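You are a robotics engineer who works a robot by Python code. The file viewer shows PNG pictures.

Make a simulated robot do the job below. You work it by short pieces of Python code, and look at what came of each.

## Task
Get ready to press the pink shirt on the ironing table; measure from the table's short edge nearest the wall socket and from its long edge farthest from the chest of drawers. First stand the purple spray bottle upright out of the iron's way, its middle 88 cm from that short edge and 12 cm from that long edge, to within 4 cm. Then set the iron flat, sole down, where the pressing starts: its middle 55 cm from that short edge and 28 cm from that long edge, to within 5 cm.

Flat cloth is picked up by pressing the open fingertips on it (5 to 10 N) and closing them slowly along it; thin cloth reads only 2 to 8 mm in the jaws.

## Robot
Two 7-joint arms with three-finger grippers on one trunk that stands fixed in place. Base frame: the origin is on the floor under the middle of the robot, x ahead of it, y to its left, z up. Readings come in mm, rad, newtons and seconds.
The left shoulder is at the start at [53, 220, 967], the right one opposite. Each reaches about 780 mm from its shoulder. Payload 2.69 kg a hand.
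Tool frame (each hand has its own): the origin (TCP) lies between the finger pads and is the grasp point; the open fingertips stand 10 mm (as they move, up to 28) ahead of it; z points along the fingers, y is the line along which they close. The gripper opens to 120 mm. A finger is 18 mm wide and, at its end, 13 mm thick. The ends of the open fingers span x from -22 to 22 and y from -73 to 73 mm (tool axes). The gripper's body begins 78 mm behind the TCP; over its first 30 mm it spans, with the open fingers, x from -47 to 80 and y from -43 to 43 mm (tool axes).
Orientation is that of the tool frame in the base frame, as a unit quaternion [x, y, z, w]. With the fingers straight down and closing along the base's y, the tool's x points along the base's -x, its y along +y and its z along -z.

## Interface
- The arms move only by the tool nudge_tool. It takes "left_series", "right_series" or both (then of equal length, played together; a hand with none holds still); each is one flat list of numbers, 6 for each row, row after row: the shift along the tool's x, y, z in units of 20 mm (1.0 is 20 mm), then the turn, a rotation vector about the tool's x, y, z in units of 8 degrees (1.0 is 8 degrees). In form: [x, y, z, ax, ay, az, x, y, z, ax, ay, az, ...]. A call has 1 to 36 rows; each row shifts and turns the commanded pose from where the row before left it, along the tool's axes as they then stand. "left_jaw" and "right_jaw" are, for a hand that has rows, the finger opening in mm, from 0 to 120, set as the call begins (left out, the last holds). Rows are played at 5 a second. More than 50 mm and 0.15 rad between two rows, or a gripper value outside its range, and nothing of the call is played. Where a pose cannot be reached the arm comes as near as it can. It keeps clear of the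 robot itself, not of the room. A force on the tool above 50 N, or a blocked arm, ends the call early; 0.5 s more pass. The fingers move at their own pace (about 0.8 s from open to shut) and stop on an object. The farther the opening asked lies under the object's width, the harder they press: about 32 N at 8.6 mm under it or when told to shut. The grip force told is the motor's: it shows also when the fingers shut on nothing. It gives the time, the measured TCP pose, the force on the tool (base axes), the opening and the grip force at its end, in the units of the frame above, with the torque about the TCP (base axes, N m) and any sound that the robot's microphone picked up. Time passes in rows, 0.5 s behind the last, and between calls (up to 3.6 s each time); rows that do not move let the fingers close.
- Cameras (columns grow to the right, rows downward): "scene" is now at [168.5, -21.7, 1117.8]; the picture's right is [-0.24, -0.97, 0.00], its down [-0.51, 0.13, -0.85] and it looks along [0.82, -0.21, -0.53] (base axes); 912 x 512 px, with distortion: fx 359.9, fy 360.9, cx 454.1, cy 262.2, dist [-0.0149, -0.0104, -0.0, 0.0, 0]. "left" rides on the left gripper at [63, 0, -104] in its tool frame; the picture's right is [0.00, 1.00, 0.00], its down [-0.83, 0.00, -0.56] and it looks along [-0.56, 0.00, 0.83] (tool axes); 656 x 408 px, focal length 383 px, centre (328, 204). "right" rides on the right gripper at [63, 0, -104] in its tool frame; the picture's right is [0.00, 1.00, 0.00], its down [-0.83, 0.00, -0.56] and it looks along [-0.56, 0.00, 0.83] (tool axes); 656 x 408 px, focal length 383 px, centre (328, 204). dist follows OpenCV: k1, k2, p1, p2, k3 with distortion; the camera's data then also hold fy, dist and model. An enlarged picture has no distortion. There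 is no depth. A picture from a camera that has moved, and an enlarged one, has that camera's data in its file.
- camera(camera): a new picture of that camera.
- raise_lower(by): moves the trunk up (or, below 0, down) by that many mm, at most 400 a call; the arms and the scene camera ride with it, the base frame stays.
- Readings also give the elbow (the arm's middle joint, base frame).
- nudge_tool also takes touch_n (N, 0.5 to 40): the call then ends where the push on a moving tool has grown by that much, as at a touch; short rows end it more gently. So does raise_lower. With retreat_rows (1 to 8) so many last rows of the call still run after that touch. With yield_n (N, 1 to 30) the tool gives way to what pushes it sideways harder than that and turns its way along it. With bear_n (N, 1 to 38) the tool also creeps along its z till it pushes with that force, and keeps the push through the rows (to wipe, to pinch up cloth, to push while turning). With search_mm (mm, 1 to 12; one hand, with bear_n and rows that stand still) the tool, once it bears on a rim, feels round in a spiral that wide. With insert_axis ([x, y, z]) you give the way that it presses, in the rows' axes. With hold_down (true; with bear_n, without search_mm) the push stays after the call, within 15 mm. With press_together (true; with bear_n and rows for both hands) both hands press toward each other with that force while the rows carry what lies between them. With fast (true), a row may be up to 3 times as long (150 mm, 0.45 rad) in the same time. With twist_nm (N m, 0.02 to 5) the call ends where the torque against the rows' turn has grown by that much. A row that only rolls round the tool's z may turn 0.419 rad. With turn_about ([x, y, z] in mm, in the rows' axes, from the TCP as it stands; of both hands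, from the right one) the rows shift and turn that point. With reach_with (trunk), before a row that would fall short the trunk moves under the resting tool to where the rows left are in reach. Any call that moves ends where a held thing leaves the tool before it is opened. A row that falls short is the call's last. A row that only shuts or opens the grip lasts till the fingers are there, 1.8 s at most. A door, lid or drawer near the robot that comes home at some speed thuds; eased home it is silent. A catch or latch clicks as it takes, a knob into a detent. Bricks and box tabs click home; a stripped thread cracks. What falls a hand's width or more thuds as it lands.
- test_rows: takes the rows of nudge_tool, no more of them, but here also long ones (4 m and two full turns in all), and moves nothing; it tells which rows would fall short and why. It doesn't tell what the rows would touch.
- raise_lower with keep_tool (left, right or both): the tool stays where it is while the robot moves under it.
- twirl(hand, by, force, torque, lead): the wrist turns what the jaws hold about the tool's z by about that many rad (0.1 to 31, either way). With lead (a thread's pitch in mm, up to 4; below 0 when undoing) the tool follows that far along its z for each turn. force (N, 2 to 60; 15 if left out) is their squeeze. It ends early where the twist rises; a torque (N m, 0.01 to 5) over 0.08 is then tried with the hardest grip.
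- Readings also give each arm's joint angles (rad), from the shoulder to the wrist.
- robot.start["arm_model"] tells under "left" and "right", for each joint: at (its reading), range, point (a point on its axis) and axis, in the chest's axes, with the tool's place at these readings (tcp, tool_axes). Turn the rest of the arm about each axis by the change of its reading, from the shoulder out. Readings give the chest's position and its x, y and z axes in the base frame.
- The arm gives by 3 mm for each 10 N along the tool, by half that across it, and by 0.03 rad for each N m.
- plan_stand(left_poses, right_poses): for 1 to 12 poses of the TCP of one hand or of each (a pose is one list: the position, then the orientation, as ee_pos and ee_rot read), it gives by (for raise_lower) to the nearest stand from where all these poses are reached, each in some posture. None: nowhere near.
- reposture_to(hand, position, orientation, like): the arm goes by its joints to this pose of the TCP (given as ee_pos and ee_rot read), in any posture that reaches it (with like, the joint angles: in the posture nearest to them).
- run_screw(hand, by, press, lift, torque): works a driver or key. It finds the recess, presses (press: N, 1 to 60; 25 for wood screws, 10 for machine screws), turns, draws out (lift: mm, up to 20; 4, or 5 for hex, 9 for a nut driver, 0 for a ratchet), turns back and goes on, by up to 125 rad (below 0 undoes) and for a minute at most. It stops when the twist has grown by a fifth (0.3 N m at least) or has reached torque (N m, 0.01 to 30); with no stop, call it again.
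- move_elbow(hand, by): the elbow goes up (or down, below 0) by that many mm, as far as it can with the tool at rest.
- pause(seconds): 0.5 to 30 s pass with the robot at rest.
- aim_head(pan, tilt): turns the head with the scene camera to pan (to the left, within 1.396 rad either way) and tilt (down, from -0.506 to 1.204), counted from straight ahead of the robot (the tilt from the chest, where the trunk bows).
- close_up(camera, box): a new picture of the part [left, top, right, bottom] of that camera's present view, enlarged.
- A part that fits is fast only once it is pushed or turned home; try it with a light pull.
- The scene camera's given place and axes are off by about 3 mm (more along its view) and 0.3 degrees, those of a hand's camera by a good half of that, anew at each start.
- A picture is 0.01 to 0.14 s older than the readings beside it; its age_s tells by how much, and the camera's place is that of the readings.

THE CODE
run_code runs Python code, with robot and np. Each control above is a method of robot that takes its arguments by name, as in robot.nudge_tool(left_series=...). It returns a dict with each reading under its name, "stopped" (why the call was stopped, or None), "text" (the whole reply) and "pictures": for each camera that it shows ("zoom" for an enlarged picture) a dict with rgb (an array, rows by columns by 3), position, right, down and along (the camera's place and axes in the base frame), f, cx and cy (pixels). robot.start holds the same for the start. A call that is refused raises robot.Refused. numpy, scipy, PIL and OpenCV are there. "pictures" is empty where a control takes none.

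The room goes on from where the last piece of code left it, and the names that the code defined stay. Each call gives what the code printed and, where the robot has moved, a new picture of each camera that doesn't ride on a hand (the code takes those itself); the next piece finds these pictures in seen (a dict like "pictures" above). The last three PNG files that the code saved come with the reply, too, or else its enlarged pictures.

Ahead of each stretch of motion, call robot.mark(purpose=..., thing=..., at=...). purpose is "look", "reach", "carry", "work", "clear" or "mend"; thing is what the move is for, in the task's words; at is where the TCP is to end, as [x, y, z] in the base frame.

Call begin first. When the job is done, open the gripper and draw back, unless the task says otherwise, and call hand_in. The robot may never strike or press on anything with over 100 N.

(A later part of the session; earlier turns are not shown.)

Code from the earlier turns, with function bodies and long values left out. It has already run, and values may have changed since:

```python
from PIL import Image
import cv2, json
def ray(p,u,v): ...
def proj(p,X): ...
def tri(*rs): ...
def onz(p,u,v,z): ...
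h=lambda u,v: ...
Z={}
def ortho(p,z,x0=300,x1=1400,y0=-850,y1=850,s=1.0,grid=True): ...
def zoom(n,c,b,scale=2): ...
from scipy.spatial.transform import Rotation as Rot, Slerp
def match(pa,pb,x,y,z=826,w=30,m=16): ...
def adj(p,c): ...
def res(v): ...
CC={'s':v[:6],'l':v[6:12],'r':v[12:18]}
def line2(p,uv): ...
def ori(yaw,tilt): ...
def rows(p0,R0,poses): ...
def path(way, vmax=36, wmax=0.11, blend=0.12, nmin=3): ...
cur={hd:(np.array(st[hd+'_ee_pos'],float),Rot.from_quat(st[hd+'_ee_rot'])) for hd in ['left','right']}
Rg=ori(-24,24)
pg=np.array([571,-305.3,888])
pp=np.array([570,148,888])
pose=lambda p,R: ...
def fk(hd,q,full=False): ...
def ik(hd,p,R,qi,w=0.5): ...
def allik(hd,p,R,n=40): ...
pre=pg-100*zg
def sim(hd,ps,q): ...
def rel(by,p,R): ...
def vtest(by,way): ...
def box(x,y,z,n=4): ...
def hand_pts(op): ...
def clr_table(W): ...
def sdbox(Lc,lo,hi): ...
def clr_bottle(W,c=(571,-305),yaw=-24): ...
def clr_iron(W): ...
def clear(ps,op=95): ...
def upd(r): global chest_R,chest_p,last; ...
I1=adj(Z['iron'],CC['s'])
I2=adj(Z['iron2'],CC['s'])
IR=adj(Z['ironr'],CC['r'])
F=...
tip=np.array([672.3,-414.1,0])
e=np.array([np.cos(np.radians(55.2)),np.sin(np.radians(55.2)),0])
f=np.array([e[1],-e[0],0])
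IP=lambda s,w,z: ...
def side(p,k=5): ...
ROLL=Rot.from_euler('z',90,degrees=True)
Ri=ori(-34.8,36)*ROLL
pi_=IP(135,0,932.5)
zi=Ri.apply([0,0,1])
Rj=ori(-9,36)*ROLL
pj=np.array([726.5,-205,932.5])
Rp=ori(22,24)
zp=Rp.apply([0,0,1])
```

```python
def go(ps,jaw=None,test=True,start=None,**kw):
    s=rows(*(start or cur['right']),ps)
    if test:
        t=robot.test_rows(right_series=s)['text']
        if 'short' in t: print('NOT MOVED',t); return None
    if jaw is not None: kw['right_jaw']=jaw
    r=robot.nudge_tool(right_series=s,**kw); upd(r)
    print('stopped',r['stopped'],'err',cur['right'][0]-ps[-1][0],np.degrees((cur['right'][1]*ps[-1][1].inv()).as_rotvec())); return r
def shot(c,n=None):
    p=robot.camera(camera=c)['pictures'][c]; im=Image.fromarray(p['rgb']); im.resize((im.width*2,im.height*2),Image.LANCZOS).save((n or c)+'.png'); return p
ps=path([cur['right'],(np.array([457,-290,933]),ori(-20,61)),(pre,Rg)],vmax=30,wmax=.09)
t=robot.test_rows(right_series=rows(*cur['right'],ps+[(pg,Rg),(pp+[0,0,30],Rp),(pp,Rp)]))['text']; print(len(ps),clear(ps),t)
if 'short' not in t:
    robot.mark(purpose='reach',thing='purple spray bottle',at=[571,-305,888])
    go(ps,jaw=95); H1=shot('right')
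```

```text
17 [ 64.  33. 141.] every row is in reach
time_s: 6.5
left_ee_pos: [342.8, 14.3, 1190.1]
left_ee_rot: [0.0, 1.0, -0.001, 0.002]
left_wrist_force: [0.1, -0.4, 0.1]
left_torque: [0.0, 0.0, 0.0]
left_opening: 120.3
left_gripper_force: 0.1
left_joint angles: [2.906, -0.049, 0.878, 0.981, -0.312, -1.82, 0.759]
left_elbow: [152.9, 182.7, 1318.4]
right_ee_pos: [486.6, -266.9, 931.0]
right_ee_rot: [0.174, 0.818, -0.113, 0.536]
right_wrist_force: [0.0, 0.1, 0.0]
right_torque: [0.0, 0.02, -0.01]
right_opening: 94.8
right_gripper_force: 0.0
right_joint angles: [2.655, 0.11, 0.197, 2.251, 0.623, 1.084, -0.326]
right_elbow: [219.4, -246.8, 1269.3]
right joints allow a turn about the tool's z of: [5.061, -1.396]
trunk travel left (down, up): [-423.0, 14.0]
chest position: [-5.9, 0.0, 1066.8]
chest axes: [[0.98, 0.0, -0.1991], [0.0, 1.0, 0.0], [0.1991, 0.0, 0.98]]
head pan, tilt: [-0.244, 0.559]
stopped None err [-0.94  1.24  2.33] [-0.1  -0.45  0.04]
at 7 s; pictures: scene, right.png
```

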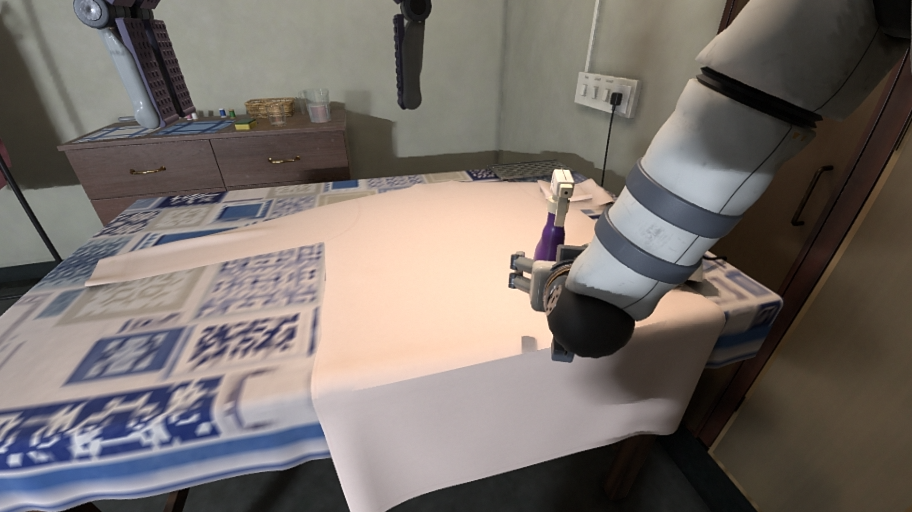

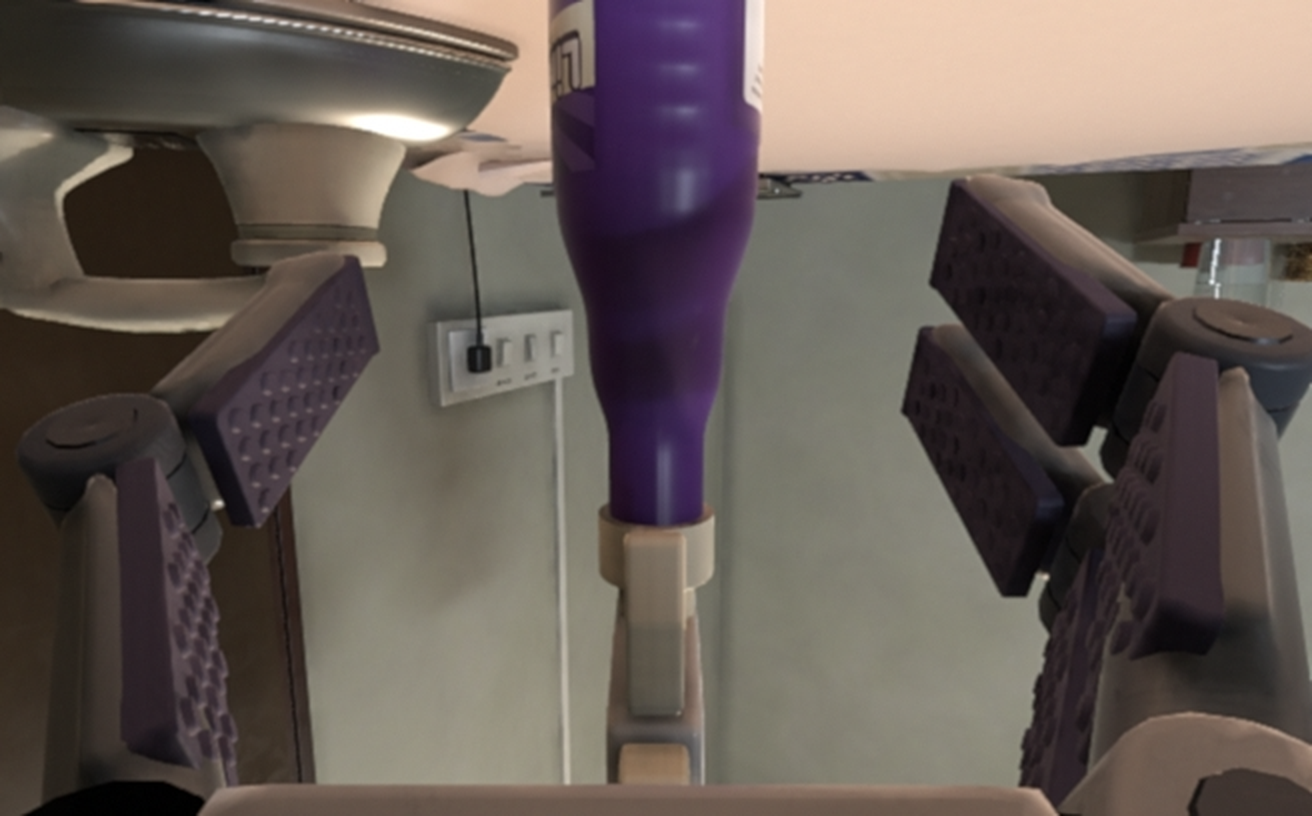

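```python
p=zoom('hand','scene',[490,230,650,380]); p=adj(p,CC['s']); im=p['rgb'].copy()
for x in [63,80,100]:
    for z in [-78,-104,-130,-160]:
        u=proj(p,cur['right'][0]+cur['right'][1].apply([x,15,z]))[0].astype(int); cv2.circle(im,tuple(u),4,(0,255,0),-1); cv2.putText(im,f'{x},{z}: z{(pg+Rg.apply([x,0,z]))[2]:.0f}',(u[0]+(8 if x!=80 else -170)+(170 if x==100 else 0),u[1]),0,.6,(0,200,0),2)
Image.fromarray(im).save('hand.png')
```

```text
at 7 s; pictures: hand.png
```

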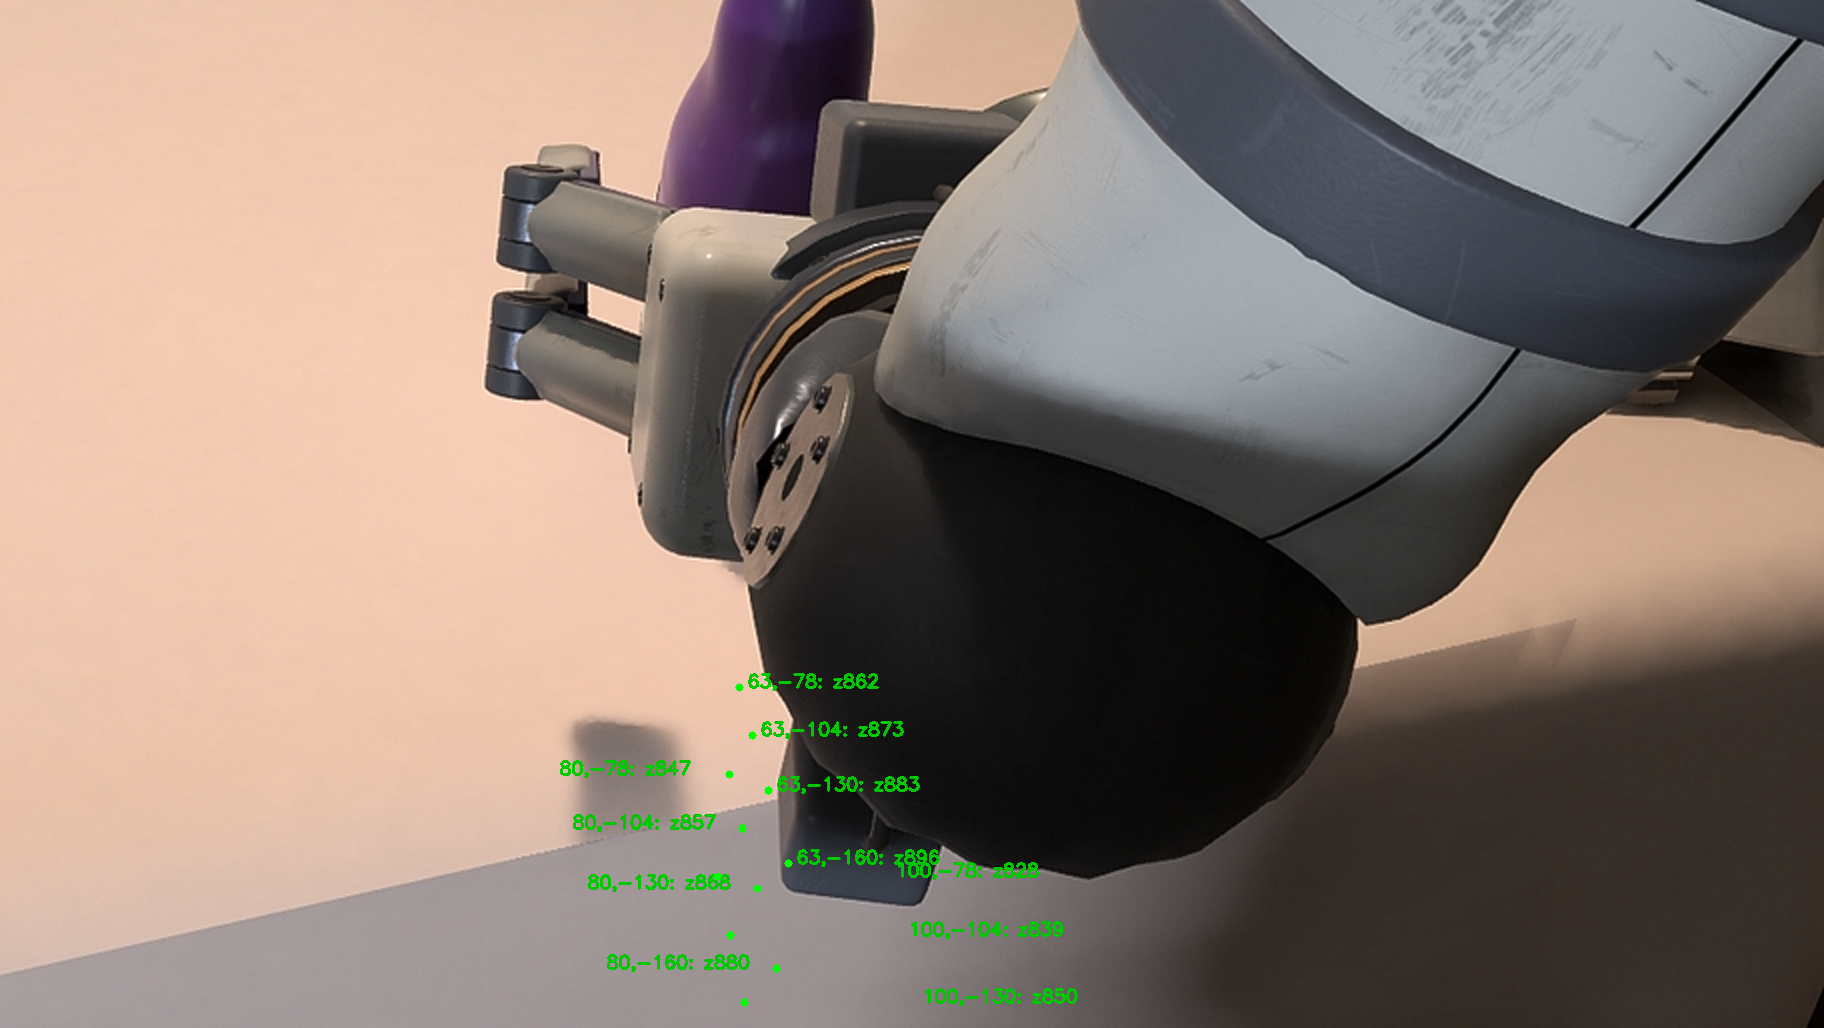

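```python
pg=np.array([571.5,-305.3,887])
robot.mark(purpose='reach',thing='purple spray bottle',at=list(map(float,pg)))
r=go(path([cur['right'],(pg,Rg)],vmax=22))
if r and not r['stopped'] and np.linalg.norm(r['right_wrist_force'])<3:
    r=robot.nudge_tool(right_series=[0]*6*4,right_jaw=47); upd(r)
H2=shot('right')
```

```text
time_s: 8.6
left_ee_pos: [342.8, 14.3, 1190.2]
left_ee_rot: [0.0, 1.0, -0.001, 0.002]
left_wrist_force: [-0.7, 0.0, -0.6]
left_torque: [-0.01, 0.0, 0.03]
left_opening: 120.3
left_gripper_force: 0.0
left_joint angles: [2.906, -0.049, 0.878, 0.981, -0.312, -1.82, 0.759]
left_elbow: [152.9, 182.7, 1318.4]
right_ee_pos: [572.3, -306.2, 886.2]
right_ee_rot: [0.175, 0.821, -0.114, 0.532]
right_wrist_force: [0.9, -0.4, 0.6]
right_torque: [0.0, 0.01, -0.02]
right_opening: 94.8
right_gripper_force: 0.1
right_joint angles: [2.414, 0.157, 0.119, 1.847, 0.536, 0.894, -0.387]
right_elbow: [261.2, -258.2, 1212.7]
right joints allow a turn about the tool's z of: [5.061, -1.396]
trunk travel left (down, up): [-423.0, 14.0]
chest position: [-5.9, 0.0, 1066.8]
chest axes: [[0.98, 0.0, -0.199], [0.0, 1.0, 0.0], [0.199, 0.0, 0.98]]
head pan, tilt: [-0.244, 0.559]
stopped None err [ 0.8 -0.9 -0.8] [-0.01  0.12 -0.1 ]
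time_s: 10.2
left_ee_pos: [342.8, 14.4, 1190.1]
left_ee_rot: [0.0, 1.0, -0.001, 0.002]
left_wrist_force: [0.1, 0.1, 0.0]
left_mean force: [-0.06, 0.33, -0.14]
left_torque: [0.0, 0.0, -0.02]
left_opening: 120.3
left_gripper_force: 0.0
left_joint angles: [2.906, -0.049, 0.878, 0.981, -0.312, -1.82, 0.759]
left_elbow: [152.9, 182.7, 1318.4]
right_ee_pos: [572.4, -306.0, 886.0]
right_ee_rot: [0.174, 0.82, -0.113, 0.533]
right_wrist_force: [-0.3, 2.3, -0.9]
right_mean force: [0.1, 0.45, -0.1]
right_torque: [0.03, -0.05, -0.03]
right_opening: 49.8
right_gripper_force: 9.7
right_joint angles: [2.414, 0.157, 0.119, 1.847, 0.534, 0.895, -0.386]
right_elbow: [263.5, -263.6, 1211.2]
right joints allow a turn about the tool's z of: [5.061, -1.396]
trunk travel left (down, up): [-423.0, 14.0]
chest position: [-5.9, 0.1, 1066.8]
chest axes: [[0.98, 0.0, -0.1991], [0.0, 1.0, -0.0001], [0.1991, 0.0001, 0.98]]
head pan, tilt: [-0.244, 0.559]
at 10 s; pictures: scene, right.png
```

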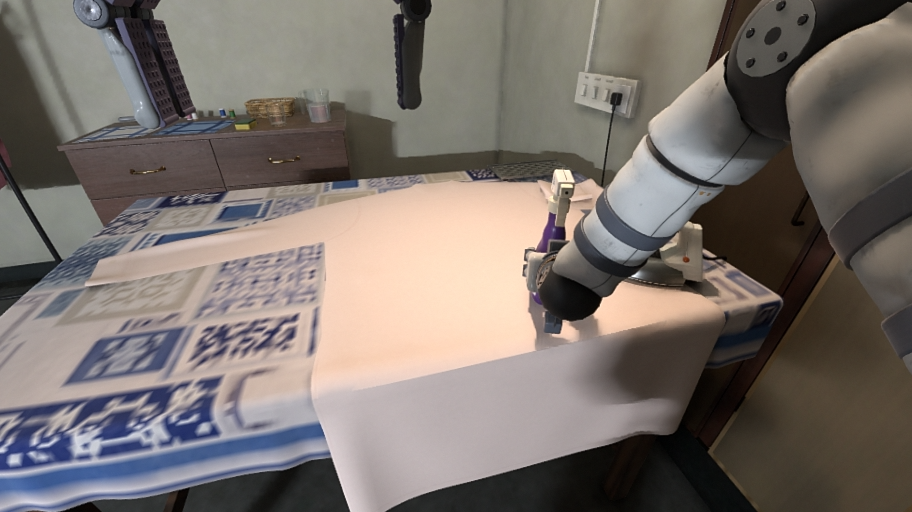

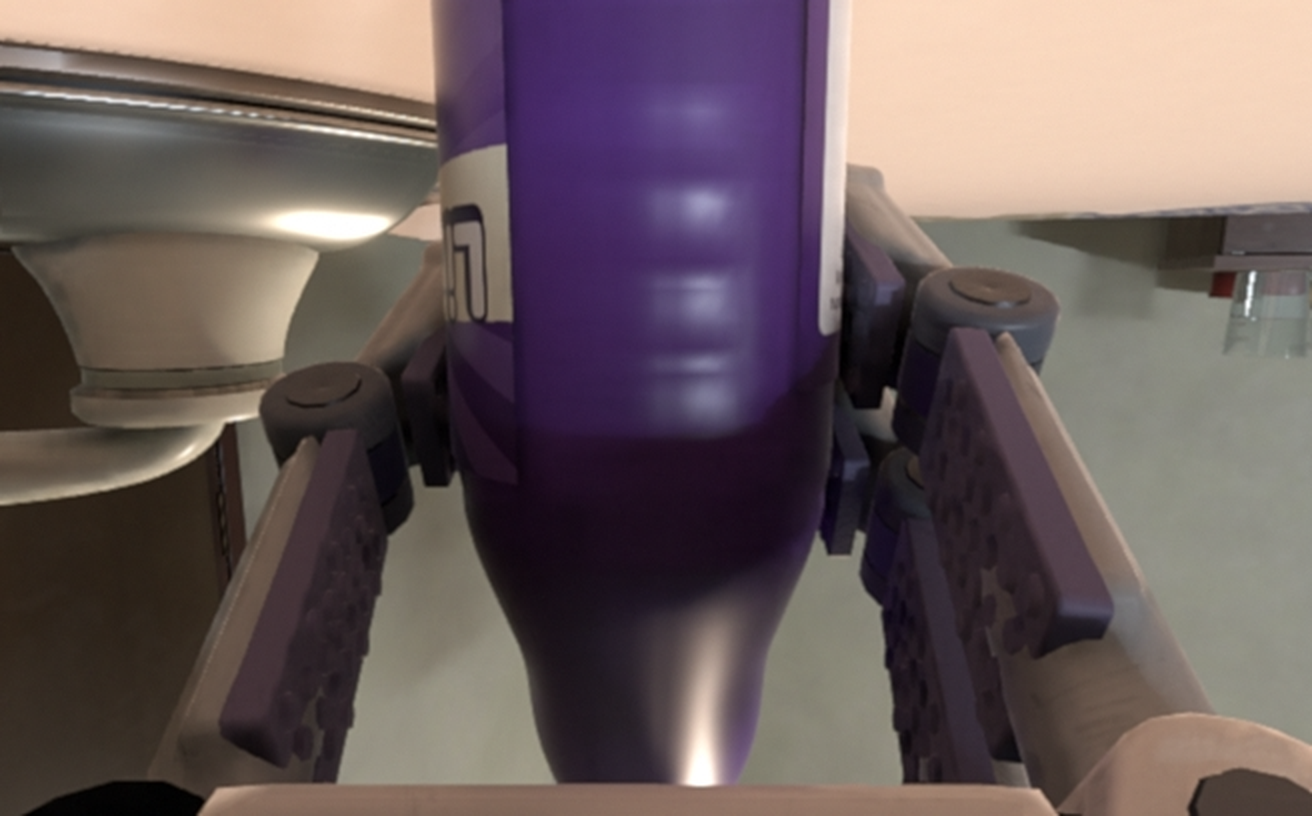

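```python
pb,Rb=cur['right']; Rp=Rot.from_euler('z',46,degrees=True)*Rb; pp=np.array([571.5,148.5,pb[2]])
ps=[(pb,Rb)]*2+path([(pb,Rb),(pb+[0,4,42],Rb),(pp+[0,-25,42],Rot.from_euler('z',44,degrees=True)*Rb),(pp+[0,0,10],Rp)],vmax=28,blend=.07)
robot.mark(purpose='carry',thing='purple spray bottle',at=list(map(float,pp)))
r=go(ps,jaw=42); H3=shot('right'); zoom('b3','scene',[200,150,400,380],1);
```

```text
time_s: 15.9
left_ee_pos: [343.5, 15.1, 1191.1]
left_ee_rot: [0.0, 1.0, -0.001, 0.001]
left_wrist_force: [0.8, -0.4, 0.4]
left_torque: [0.0, -0.01, -0.03]
left_opening: 120.3
left_gripper_force: 0.1
left_joint angles: [2.909, -0.049, 0.88, 0.981, -0.312, -1.822, 0.759]
left_elbow: [152.9, 182.7, 1318.4]
right_ee_pos: [572.3, 149.3, 895.7]
right_ee_rot: [-0.16, 0.825, 0.105, 0.532]
right_wrist_force: [0.8, 0.2, -5.0]
right_torque: [-0.02, 0.02, 0.01]
right_opening: 49.8
right_gripper_force: 24.8
right_joint angles: [2.115, -0.25, 0.812, 1.314, 0.592, 0.723, -1.056]
right_elbow: [281.8, -128.4, 1138.7]
right joints allow a turn about the tool's z of: [4.538, -0.349]
trunk travel left (down, up): [-423.0, 14.0]
chest position: [-5.0, 0.1, 1066.4]
chest axes: [[0.9795, 0.0, -0.2017], [0.0, 1.0, -0.0001], [0.2017, 0.0001, 0.9795]]
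head pan, tilt: [-0.244, 0.559]
stopped None err [ 0.8  0.8 -0.3] [0.01 0.41 0.02]
at 16 s; pictures: scene, right.png, b3.png
```

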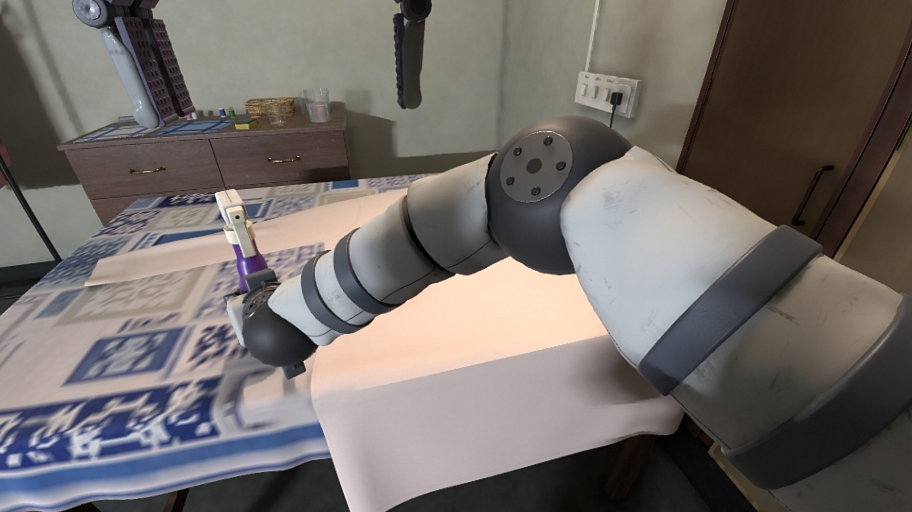

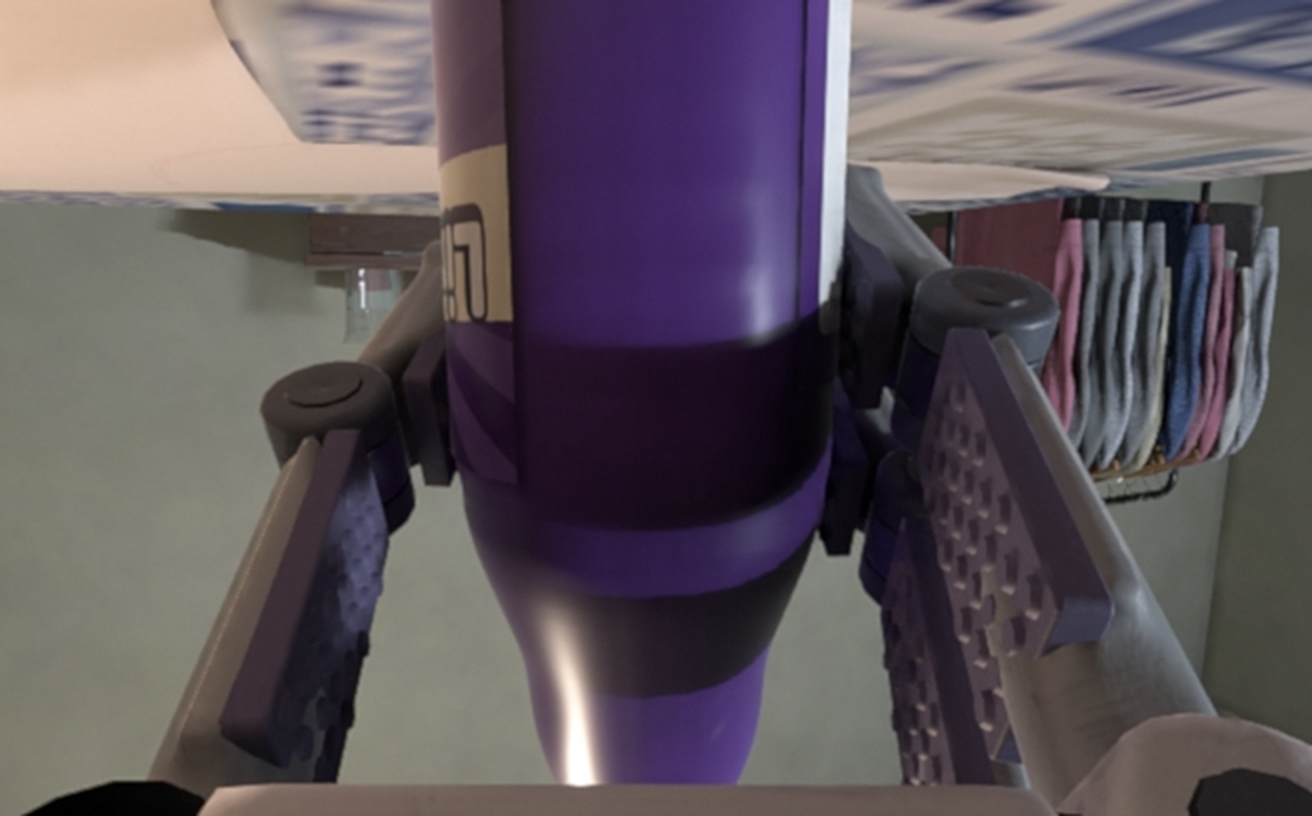

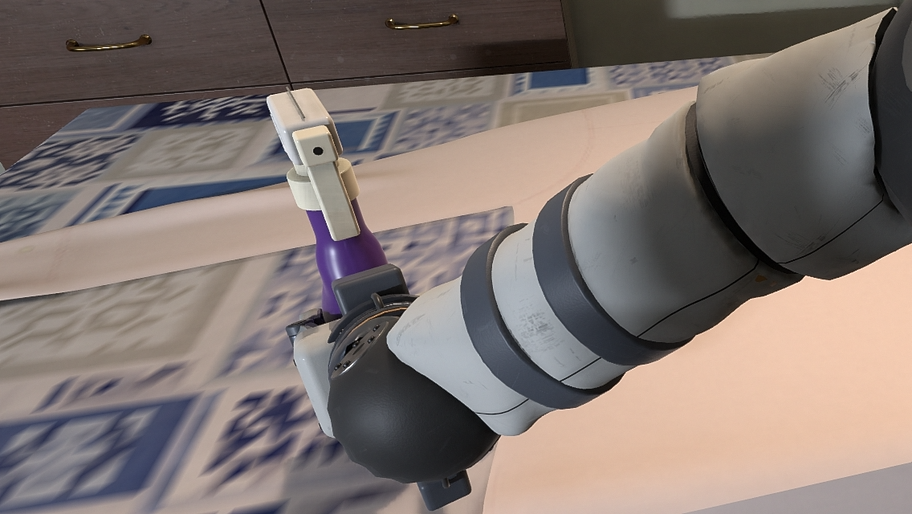

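```python
p,R=cur['right']
robot.mark(purpose='carry',thing='purple spray bottle',at=[572,149,885])
r=go([(p-[0,0,2*i],R) for i in range(1,9)],touch_n=4)
```

```text
time_s: 18.2
left_ee_pos: [343.0, 15.0, 1191.0]
left_ee_rot: [0.0, 1.0, -0.001, 0.001]
left_wrist_force: [0.1, 0.1, 0.8]
left_torque: [0.01, 0.0, -0.02]
left_opening: 120.3
left_gripper_force: 0.0
left_joint angles: [2.908, -0.049, 0.88, 0.981, -0.312, -1.82, 0.759]
left_elbow: [152.9, 182.7, 1318.4]
right_ee_pos: [570.7, 149.1, 884.4]
right_ee_rot: [-0.159, 0.824, 0.105, 0.533]
right_wrist_force: [-0.4, -0.2, -0.9]
right_torque: [0.04, -0.01, -0.03]
right_opening: 49.8
right_gripper_force: 24.5
right_joint angles: [2.082, -0.255, 0.799, 1.302, 0.553, 0.733, -1.03]
right_elbow: [283.6, -126.4, 1128.2]
right joints allow a turn about the tool's z of: [4.538, -0.349]
trunk travel left (down, up): [-423.0, 15.0]
chest position: [-5.6, 0.0, 1066.4]
chest axes: [[0.9796, 0.0, -0.201], [0.0, 1.0, 0.0], [0.201, 0.0, 0.9796]]
head pan, tilt: [-0.244, 0.559]
stopped in row 8 (right hand): the force on the tool changed by as much as was asked; the commanded pose now lies on the row's line, as far along as the tool got
stopped stopped in row 8 (right hand): the force on the tool changed by as much as was asked; the commanded pose now lies on the row's line, as far along as the tool got err [-1.6 -0.2  4.7] [ 0.09 -0.14 -0.09]
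at 18 s; pictures: scene
```

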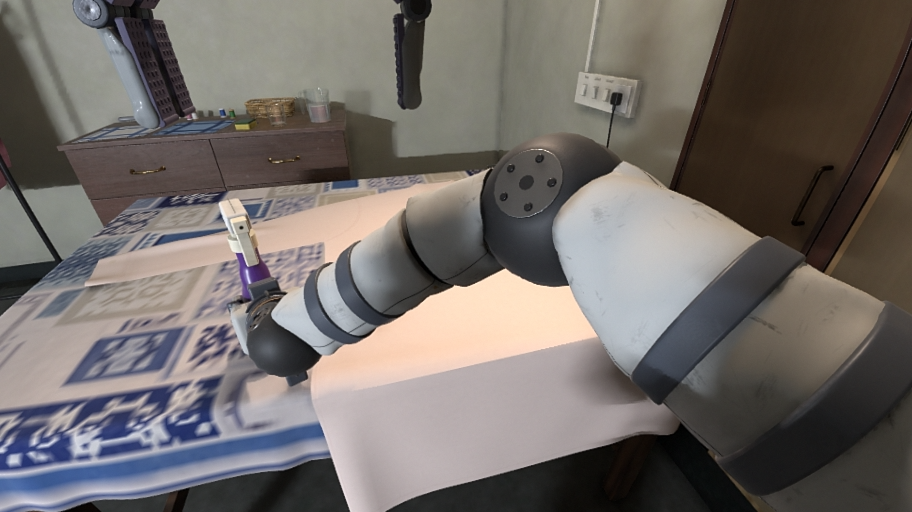

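```python
p,R=cur['right']; back=p-100*R.apply([0,0,1])
prei=pi_-75*zi
ps1=[(p,R)]*3+path([(p,R),(back,R)],vmax=30)
ps2=path([(back,R),(prei+[-25,70,5],Ri),(prei,Ri)],vmax=40)
W=np.vstack([a+b.apply(hand_pts(88)) for a,b in ps2]); print(len(ps1),len(ps2),clr_table(W),clr_bottle(W,(569,148.5),22))
W=np.vstack([a+b.apply(hand_pts(64)) for a,b in ps2]); Lc=np.c_[(tip-W)@e,(W-tip)@f,W[:,2]]
print('iron',sdbox(Lc,(0,-58,825),(235,58,880)),sdbox(Lc,(50,-35,860),(235,42,920)),sdbox(Lc,(80,-18,900),(215,18,945)))
t=robot.test_rows(right_series=rows(p,R,ps1[3:]+ps2+[(pi_,Ri),(pi_+[0,0,35],Ri),(pj+[0,0,35],Rj),(pj,Rj)]))['text']; print(t)
```

```text
9 25 62.98855057987543 28.101201655855473
iron 47.942301347836946 32.058693821199014 43.68702877523147
every row is in reach
at 18 s; pictures: scene
```

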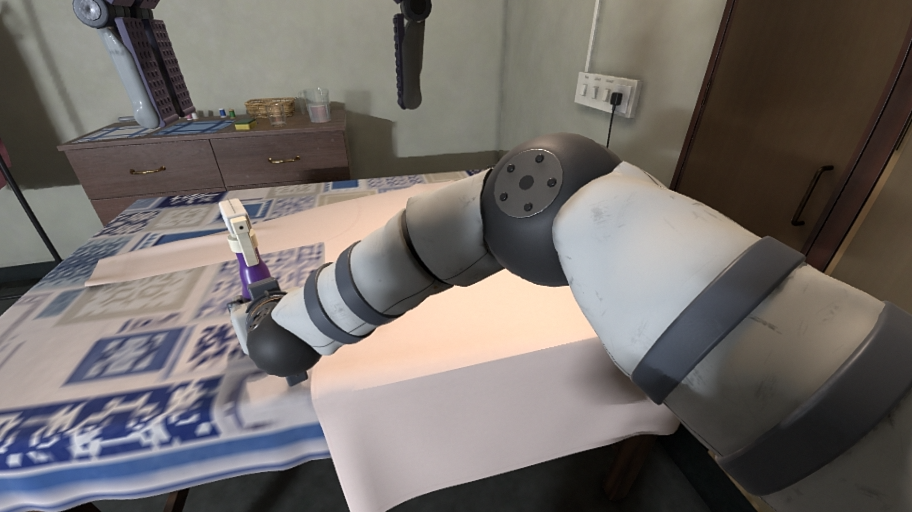

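```python
robot.mark(purpose='clear',thing='purple spray bottle',at=list(map(float,back)))
r=go(ps1,jaw=88); H4=shot('right','rel')
if r and not r['stopped'] and np.linalg.norm(r['right_wrist_force'])<2.5:
    robot.mark(purpose='reach',thing='iron',at=list(map(float,pi_)))
    r=go(path([cur['right'],(prei+[-25,70,5],Ri),(prei,Ri)],vmax=40),jaw=64); H5=shot('right')
```

```text
time_s: 20.8
left_ee_pos: [344.5, 16.0, 1191.1]
left_ee_rot: [0.0, 1.0, -0.001, 0.001]
left_wrist_force: [-0.3, 0.6, 0.9]
left_torque: [-0.01, 0.04, 0.01]
left_opening: 120.3
left_gripper_force: 0.0
left_joint angles: [2.908, -0.049, 0.88, 0.981, -0.311, -1.82, 0.759]
left_elbow: [152.9, 182.7, 1318.4]
right_ee_pos: [486.2, 114.8, 925.6]
right_ee_rot: [-0.159, 0.824, 0.107, 0.533]
right_wrist_force: [-1.0, 0.3, 0.1]
right_torque: [0.0, 0.0, 0.01]
right_opening: 88.2
right_gripper_force: 0.0
right_joint angles: [2.316, -0.126, 0.885, 1.822, 0.546, 0.983, -0.89]
right_elbow: [269.2, -164.7, 1192.7]
right joints allow a turn about the tool's z of: [4.887, -0.873]
trunk travel left (down, up): [-423.0, 15.0]
chest position: [-5.6, 0.0, 1066.5]
chest axes: [[0.9797, 0.0, -0.2007], [0.0, 1.0, 0.0], [0.2007, 0.0, 0.9797]]
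head pan, tilt: [-0.244, 0.559]
stopped None err [ 0.05 -0.03  0.26] [0.19 0.04 0.12]
time_s: 26.3
left_ee_pos: [344.5, 15.9, 1191.3]
left_ee_rot: [0.0, 1.0, -0.001, 0.002]
left_wrist_force: [0.2, -0.2, -0.4]
left_torque: [0.01, -0.01, 0.0]
left_opening: 120.3
left_gripper_force: 0.0
left_joint angles: [2.909, -0.049, 0.88, 0.981, -0.312, -1.822, 0.759]
left_elbow: [152.9, 182.7, 1318.4]
right_ee_pos: [544.5, -490.5, 978.9]
right_ee_rot: [0.79, 0.412, 0.21, 0.403]
right_wrist_force: [-0.6, -0.3, 0.0]
right_torque: [0.01, 0.01, 0.03]
right_opening: 64.3
right_gripper_force: 0.1
right_joint angles: [2.354, 1.141, 0.958, 1.651, 0.89, 1.089, -0.255]
right_elbow: [142.5, -474.0, 1125.5]
right joints allow a turn about the tool's z of: [3.316, -6.283]
trunk travel left (down, up): [-423.0, 15.0]
chest position: [-5.6, 0.0, 1066.4]
chest axes: [[0.9796, 0.0, -0.2012], [0.0, 1.0, 0.0], [0.2012, 0.0, 0.9796]]
head pan, tilt: [-0.244, 0.559]
stopped None err [-0.93 -0.17  2.32] [-0.04 -0.03 -0.12]
at 26 s; pictures: scene, rel.png, right.png
```

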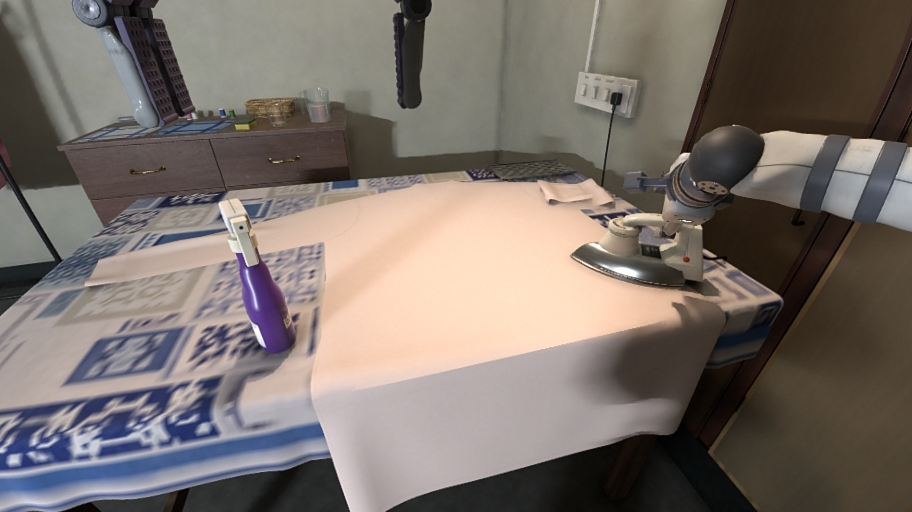

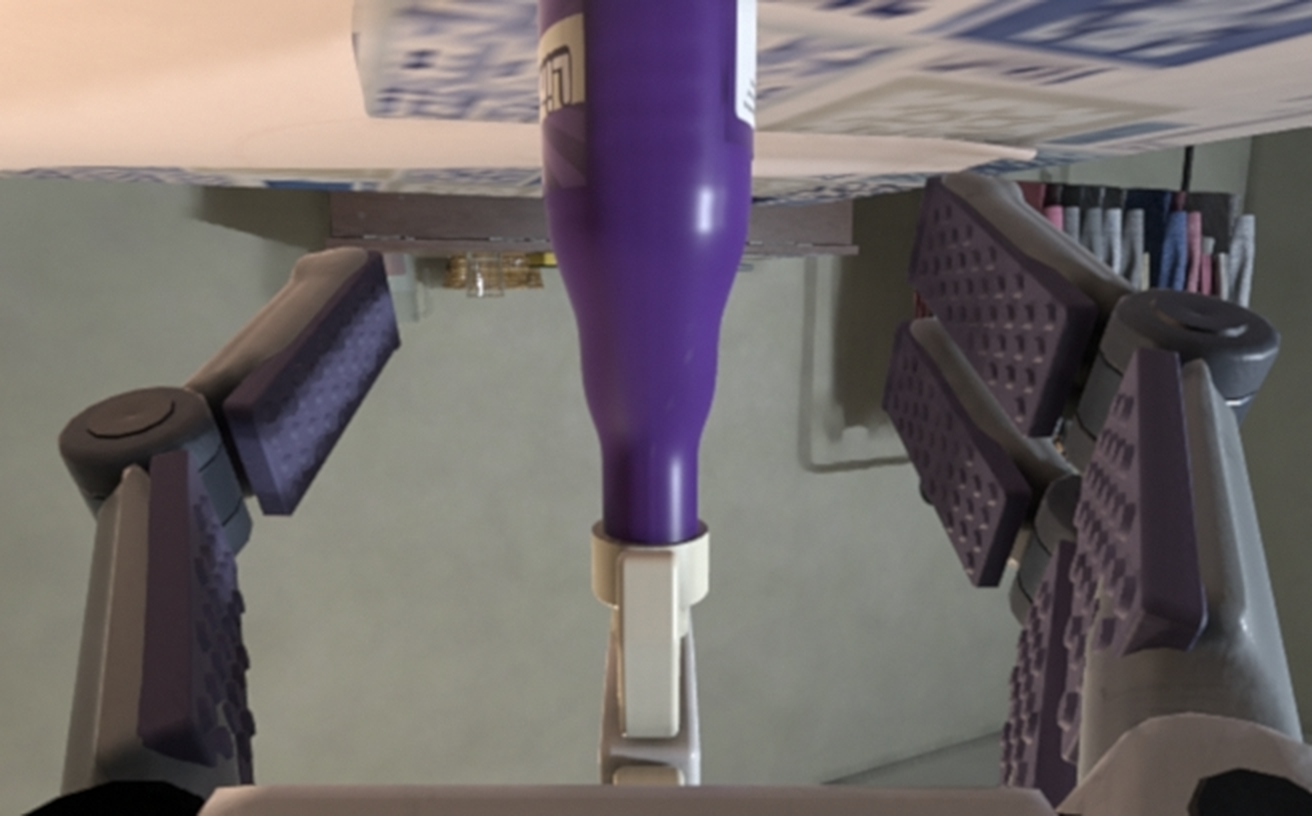

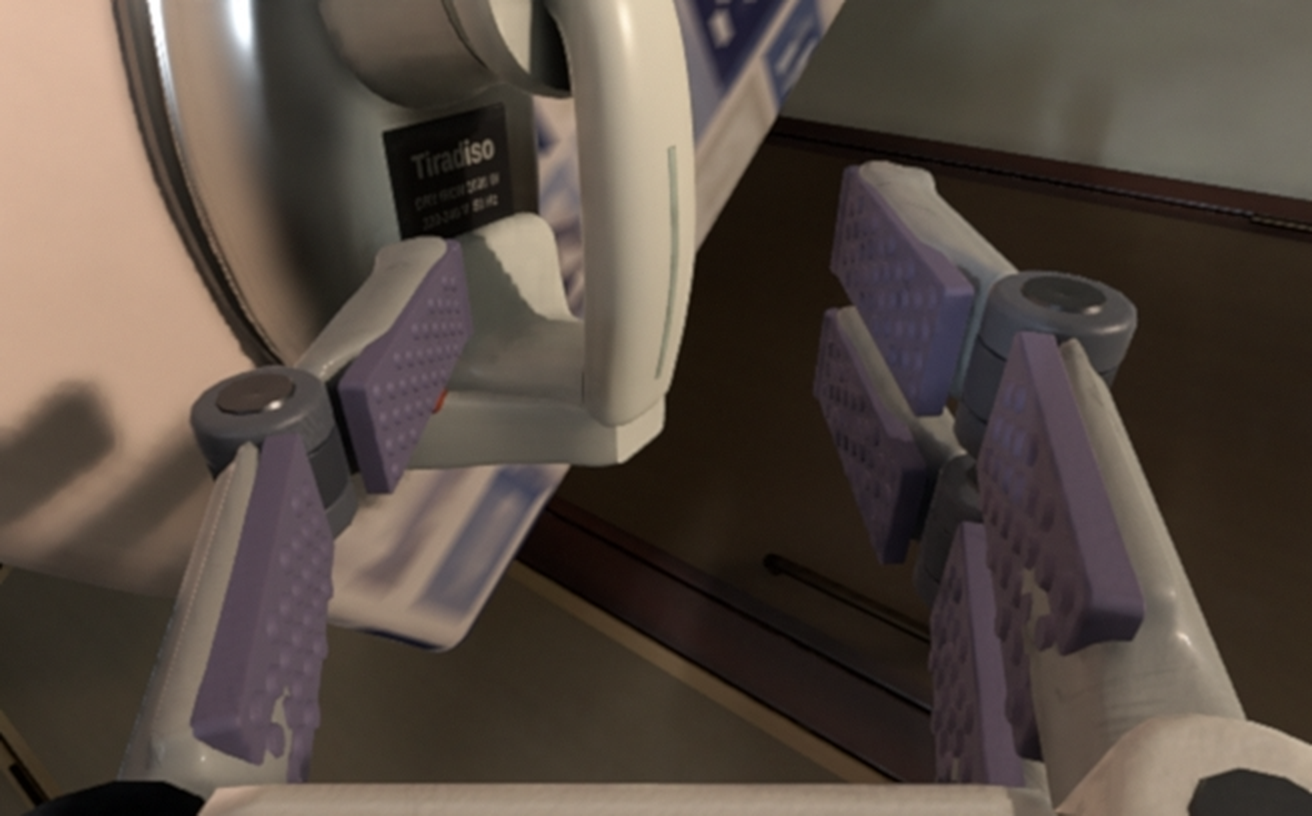

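```python
H5a=adj(H5,CC['r'])
for k,u in [('stripeF',(672,146)),('stripeR',(659,378)),('plFF',(502,103)),('plNF',(384,131))]:
    X=tri(*[ray(p,*v) for p,v in F[k]])[0]
    X2,er=tri(*([ray(p,*v) for p,v in F[k]]+[ray(H5a,u[0]/2,u[1]/2)]*3))
    print(k,proj(H5a,X)*2,u,X2,er,round((tip-X2)@e,1),round((X2-tip)@f,1))
print(proj(H5a,pi_)*2, proj(H5,pi_)*2)
p,R=cur['right']
print('tcp',proj(H5a,p)*2,proj(H5,p)*2,'pads',proj(H5a,p+R.apply([[9,-32,22],[-9,-32,22],[22,32,22],[4,32,22],[-4,32,22],[-22,32,22]]))*2)
for u in [(581,185),(694,185)]:
    o,d=ray(H5a,u[0]/2,u[1]/2); X=o+d*((pi_-o)@zi)/(d@zi); print(Ri.inv().apply(X-pi_))
```

```text
stripeF [[687.05 168.11]] (672, 146) [ 602.7 -515.3  939.4] [3.3, 3.0, 2.5, 2.8, 2.8, 2.8] 122.8 0.6
stripeR [[673.08 390.41]] (659, 378) [ 567.8 -566.4  936.2] [3.0, 2.5, 2.0, 2.4, 2.4, 2.4] 184.7 1.1
plFF [[519.01 117.59]] (502, 103) [ 614.  -526.2  869.4] [2.1, 2.6, 4.2, 2.7, 2.7, 2.7] 125.3 16.1
plNF [[401.63 148.71]] (384, 131) [ 581.2 -503.6  867.7] [2.1, 2.5, 3.7, 2.7, 2.7, 2.7] 125.5 -23.7
[[653.66 203.46]] [[654.86 209.43]]
tcp [[662.55 373.07]] [[664.39 380.79]] pads [[477.63 262.16]
 [489.65 352.57]
 [857.6  189.76]
 [842.22 290.19]
 [836.09 330.21]
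 [823.62 411.6 ]]
[  4.39 -17.13   0.  ]
[ 4.48  9.52 -0.  ]
at 26 s; pictures: none, as the robot has not moved
```

```python
pgi=pi_+Ri.apply([1.5,-1.2,1])
robot.mark(purpose='reach',thing='iron',at=list(map(float,pgi)))
r=go(path([cur['right'],(pgi,Ri)],vmax=20))
if r and not r['stopped'] and np.linalg.norm(r['right_wrist_force'])<3:
    H6=shot('right','pre')
    r=robot.nudge_tool(right_series=[0]*6*4,right_jaw=0); upd(r)
H7=shot('right'); zoom('i3','scene',[560,170,760,300],1);
```

```text
time_s: 28.0
left_ee_pos: [344.5, 16.0, 1191.3]
left_ee_rot: [0.0, 1.0, -0.001, 0.002]
left_wrist_force: [0.2, -0.7, -0.2]
left_torque: [0.0, -0.02, 0.01]
left_opening: 120.3
left_gripper_force: 0.1
left_joint angles: [2.909, -0.049, 0.88, 0.981, -0.312, -1.82, 0.759]
left_elbow: [152.9, 182.7, 1318.4]
right_ee_pos: [597.1, -524.7, 931.8]
right_ee_rot: [0.79, 0.412, 0.21, 0.403]
right_wrist_force: [0.7, 0.4, 0.3]
right_torque: [0.04, -0.01, 0.03]
right_opening: 64.3
right_gripper_force: 0.1
right_joint angles: [2.161, 0.986, 0.937, 1.295, 0.937, 0.834, -0.283]
right_elbow: [187.5, -447.5, 1112.5]
right joints allow a turn about the tool's z of: [3.491, -6.283]
trunk travel left (down, up): [-423.0, 15.0]
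chest position: [-5.5, 0.0, 1066.4]
chest axes: [[0.9796, 0.0, -0.2012], [0.0, 1.0, 0.0], [0.2012, 0.0, 0.9796]]
head pan, tilt: [-0.244, 0.559]
stopped None err [ 0.91 -0.92  0.86] [-0.04 -0.03 -0.12]
time_s: 30.4
left_ee_pos: [344.9, 15.5, 1191.2]
left_ee_rot: [0.0, 1.0, -0.001, 0.002]
left_wrist_force: [-0.1, 1.0, 0.3]
left_mean force: [0.02, -0.02, 0.12]
left_torque: [0.03, 0.02, 0.01]
left_opening: 120.3
left_gripper_force: 0.1
left_joint angles: [2.909, -0.049, 0.88, 0.981, -0.311, -1.822, 0.759]
left_elbow: [152.9, 182.7, 1318.4]
right_ee_pos: [597.4, -524.6, 931.4]
right_ee_rot: [0.786, 0.411, 0.212, 0.409]
right_wrist_force: [0.9, -0.8, -0.5]
right_mean force: [-0.27, -0.03, 0.0]
right_torque: [-0.34, -0.31, 0.03]
right_opening: 25.9
right_gripper_force: 31.5
right_joint angles: [2.159, 0.991, 0.934, 1.309, 0.908, 0.833, -0.26]
right_elbow: [186.1, -451.1, 1113.2]
right joints allow a turn about the tool's z of: [3.491, -6.283]
trunk travel left (down, up): [-423.0, 15.0]
chest position: [-5.1, -0.4, 1066.4]
chest axes: [[0.9794, 0.0001, -0.2017], [0.0, 1.0, 0.0004], [0.2017, -0.0004, 0.9794]]
head pan, tilt: [-0.244, 0.559]
at 30 s; pictures: scene, pre.png, right.png, i3.png
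```

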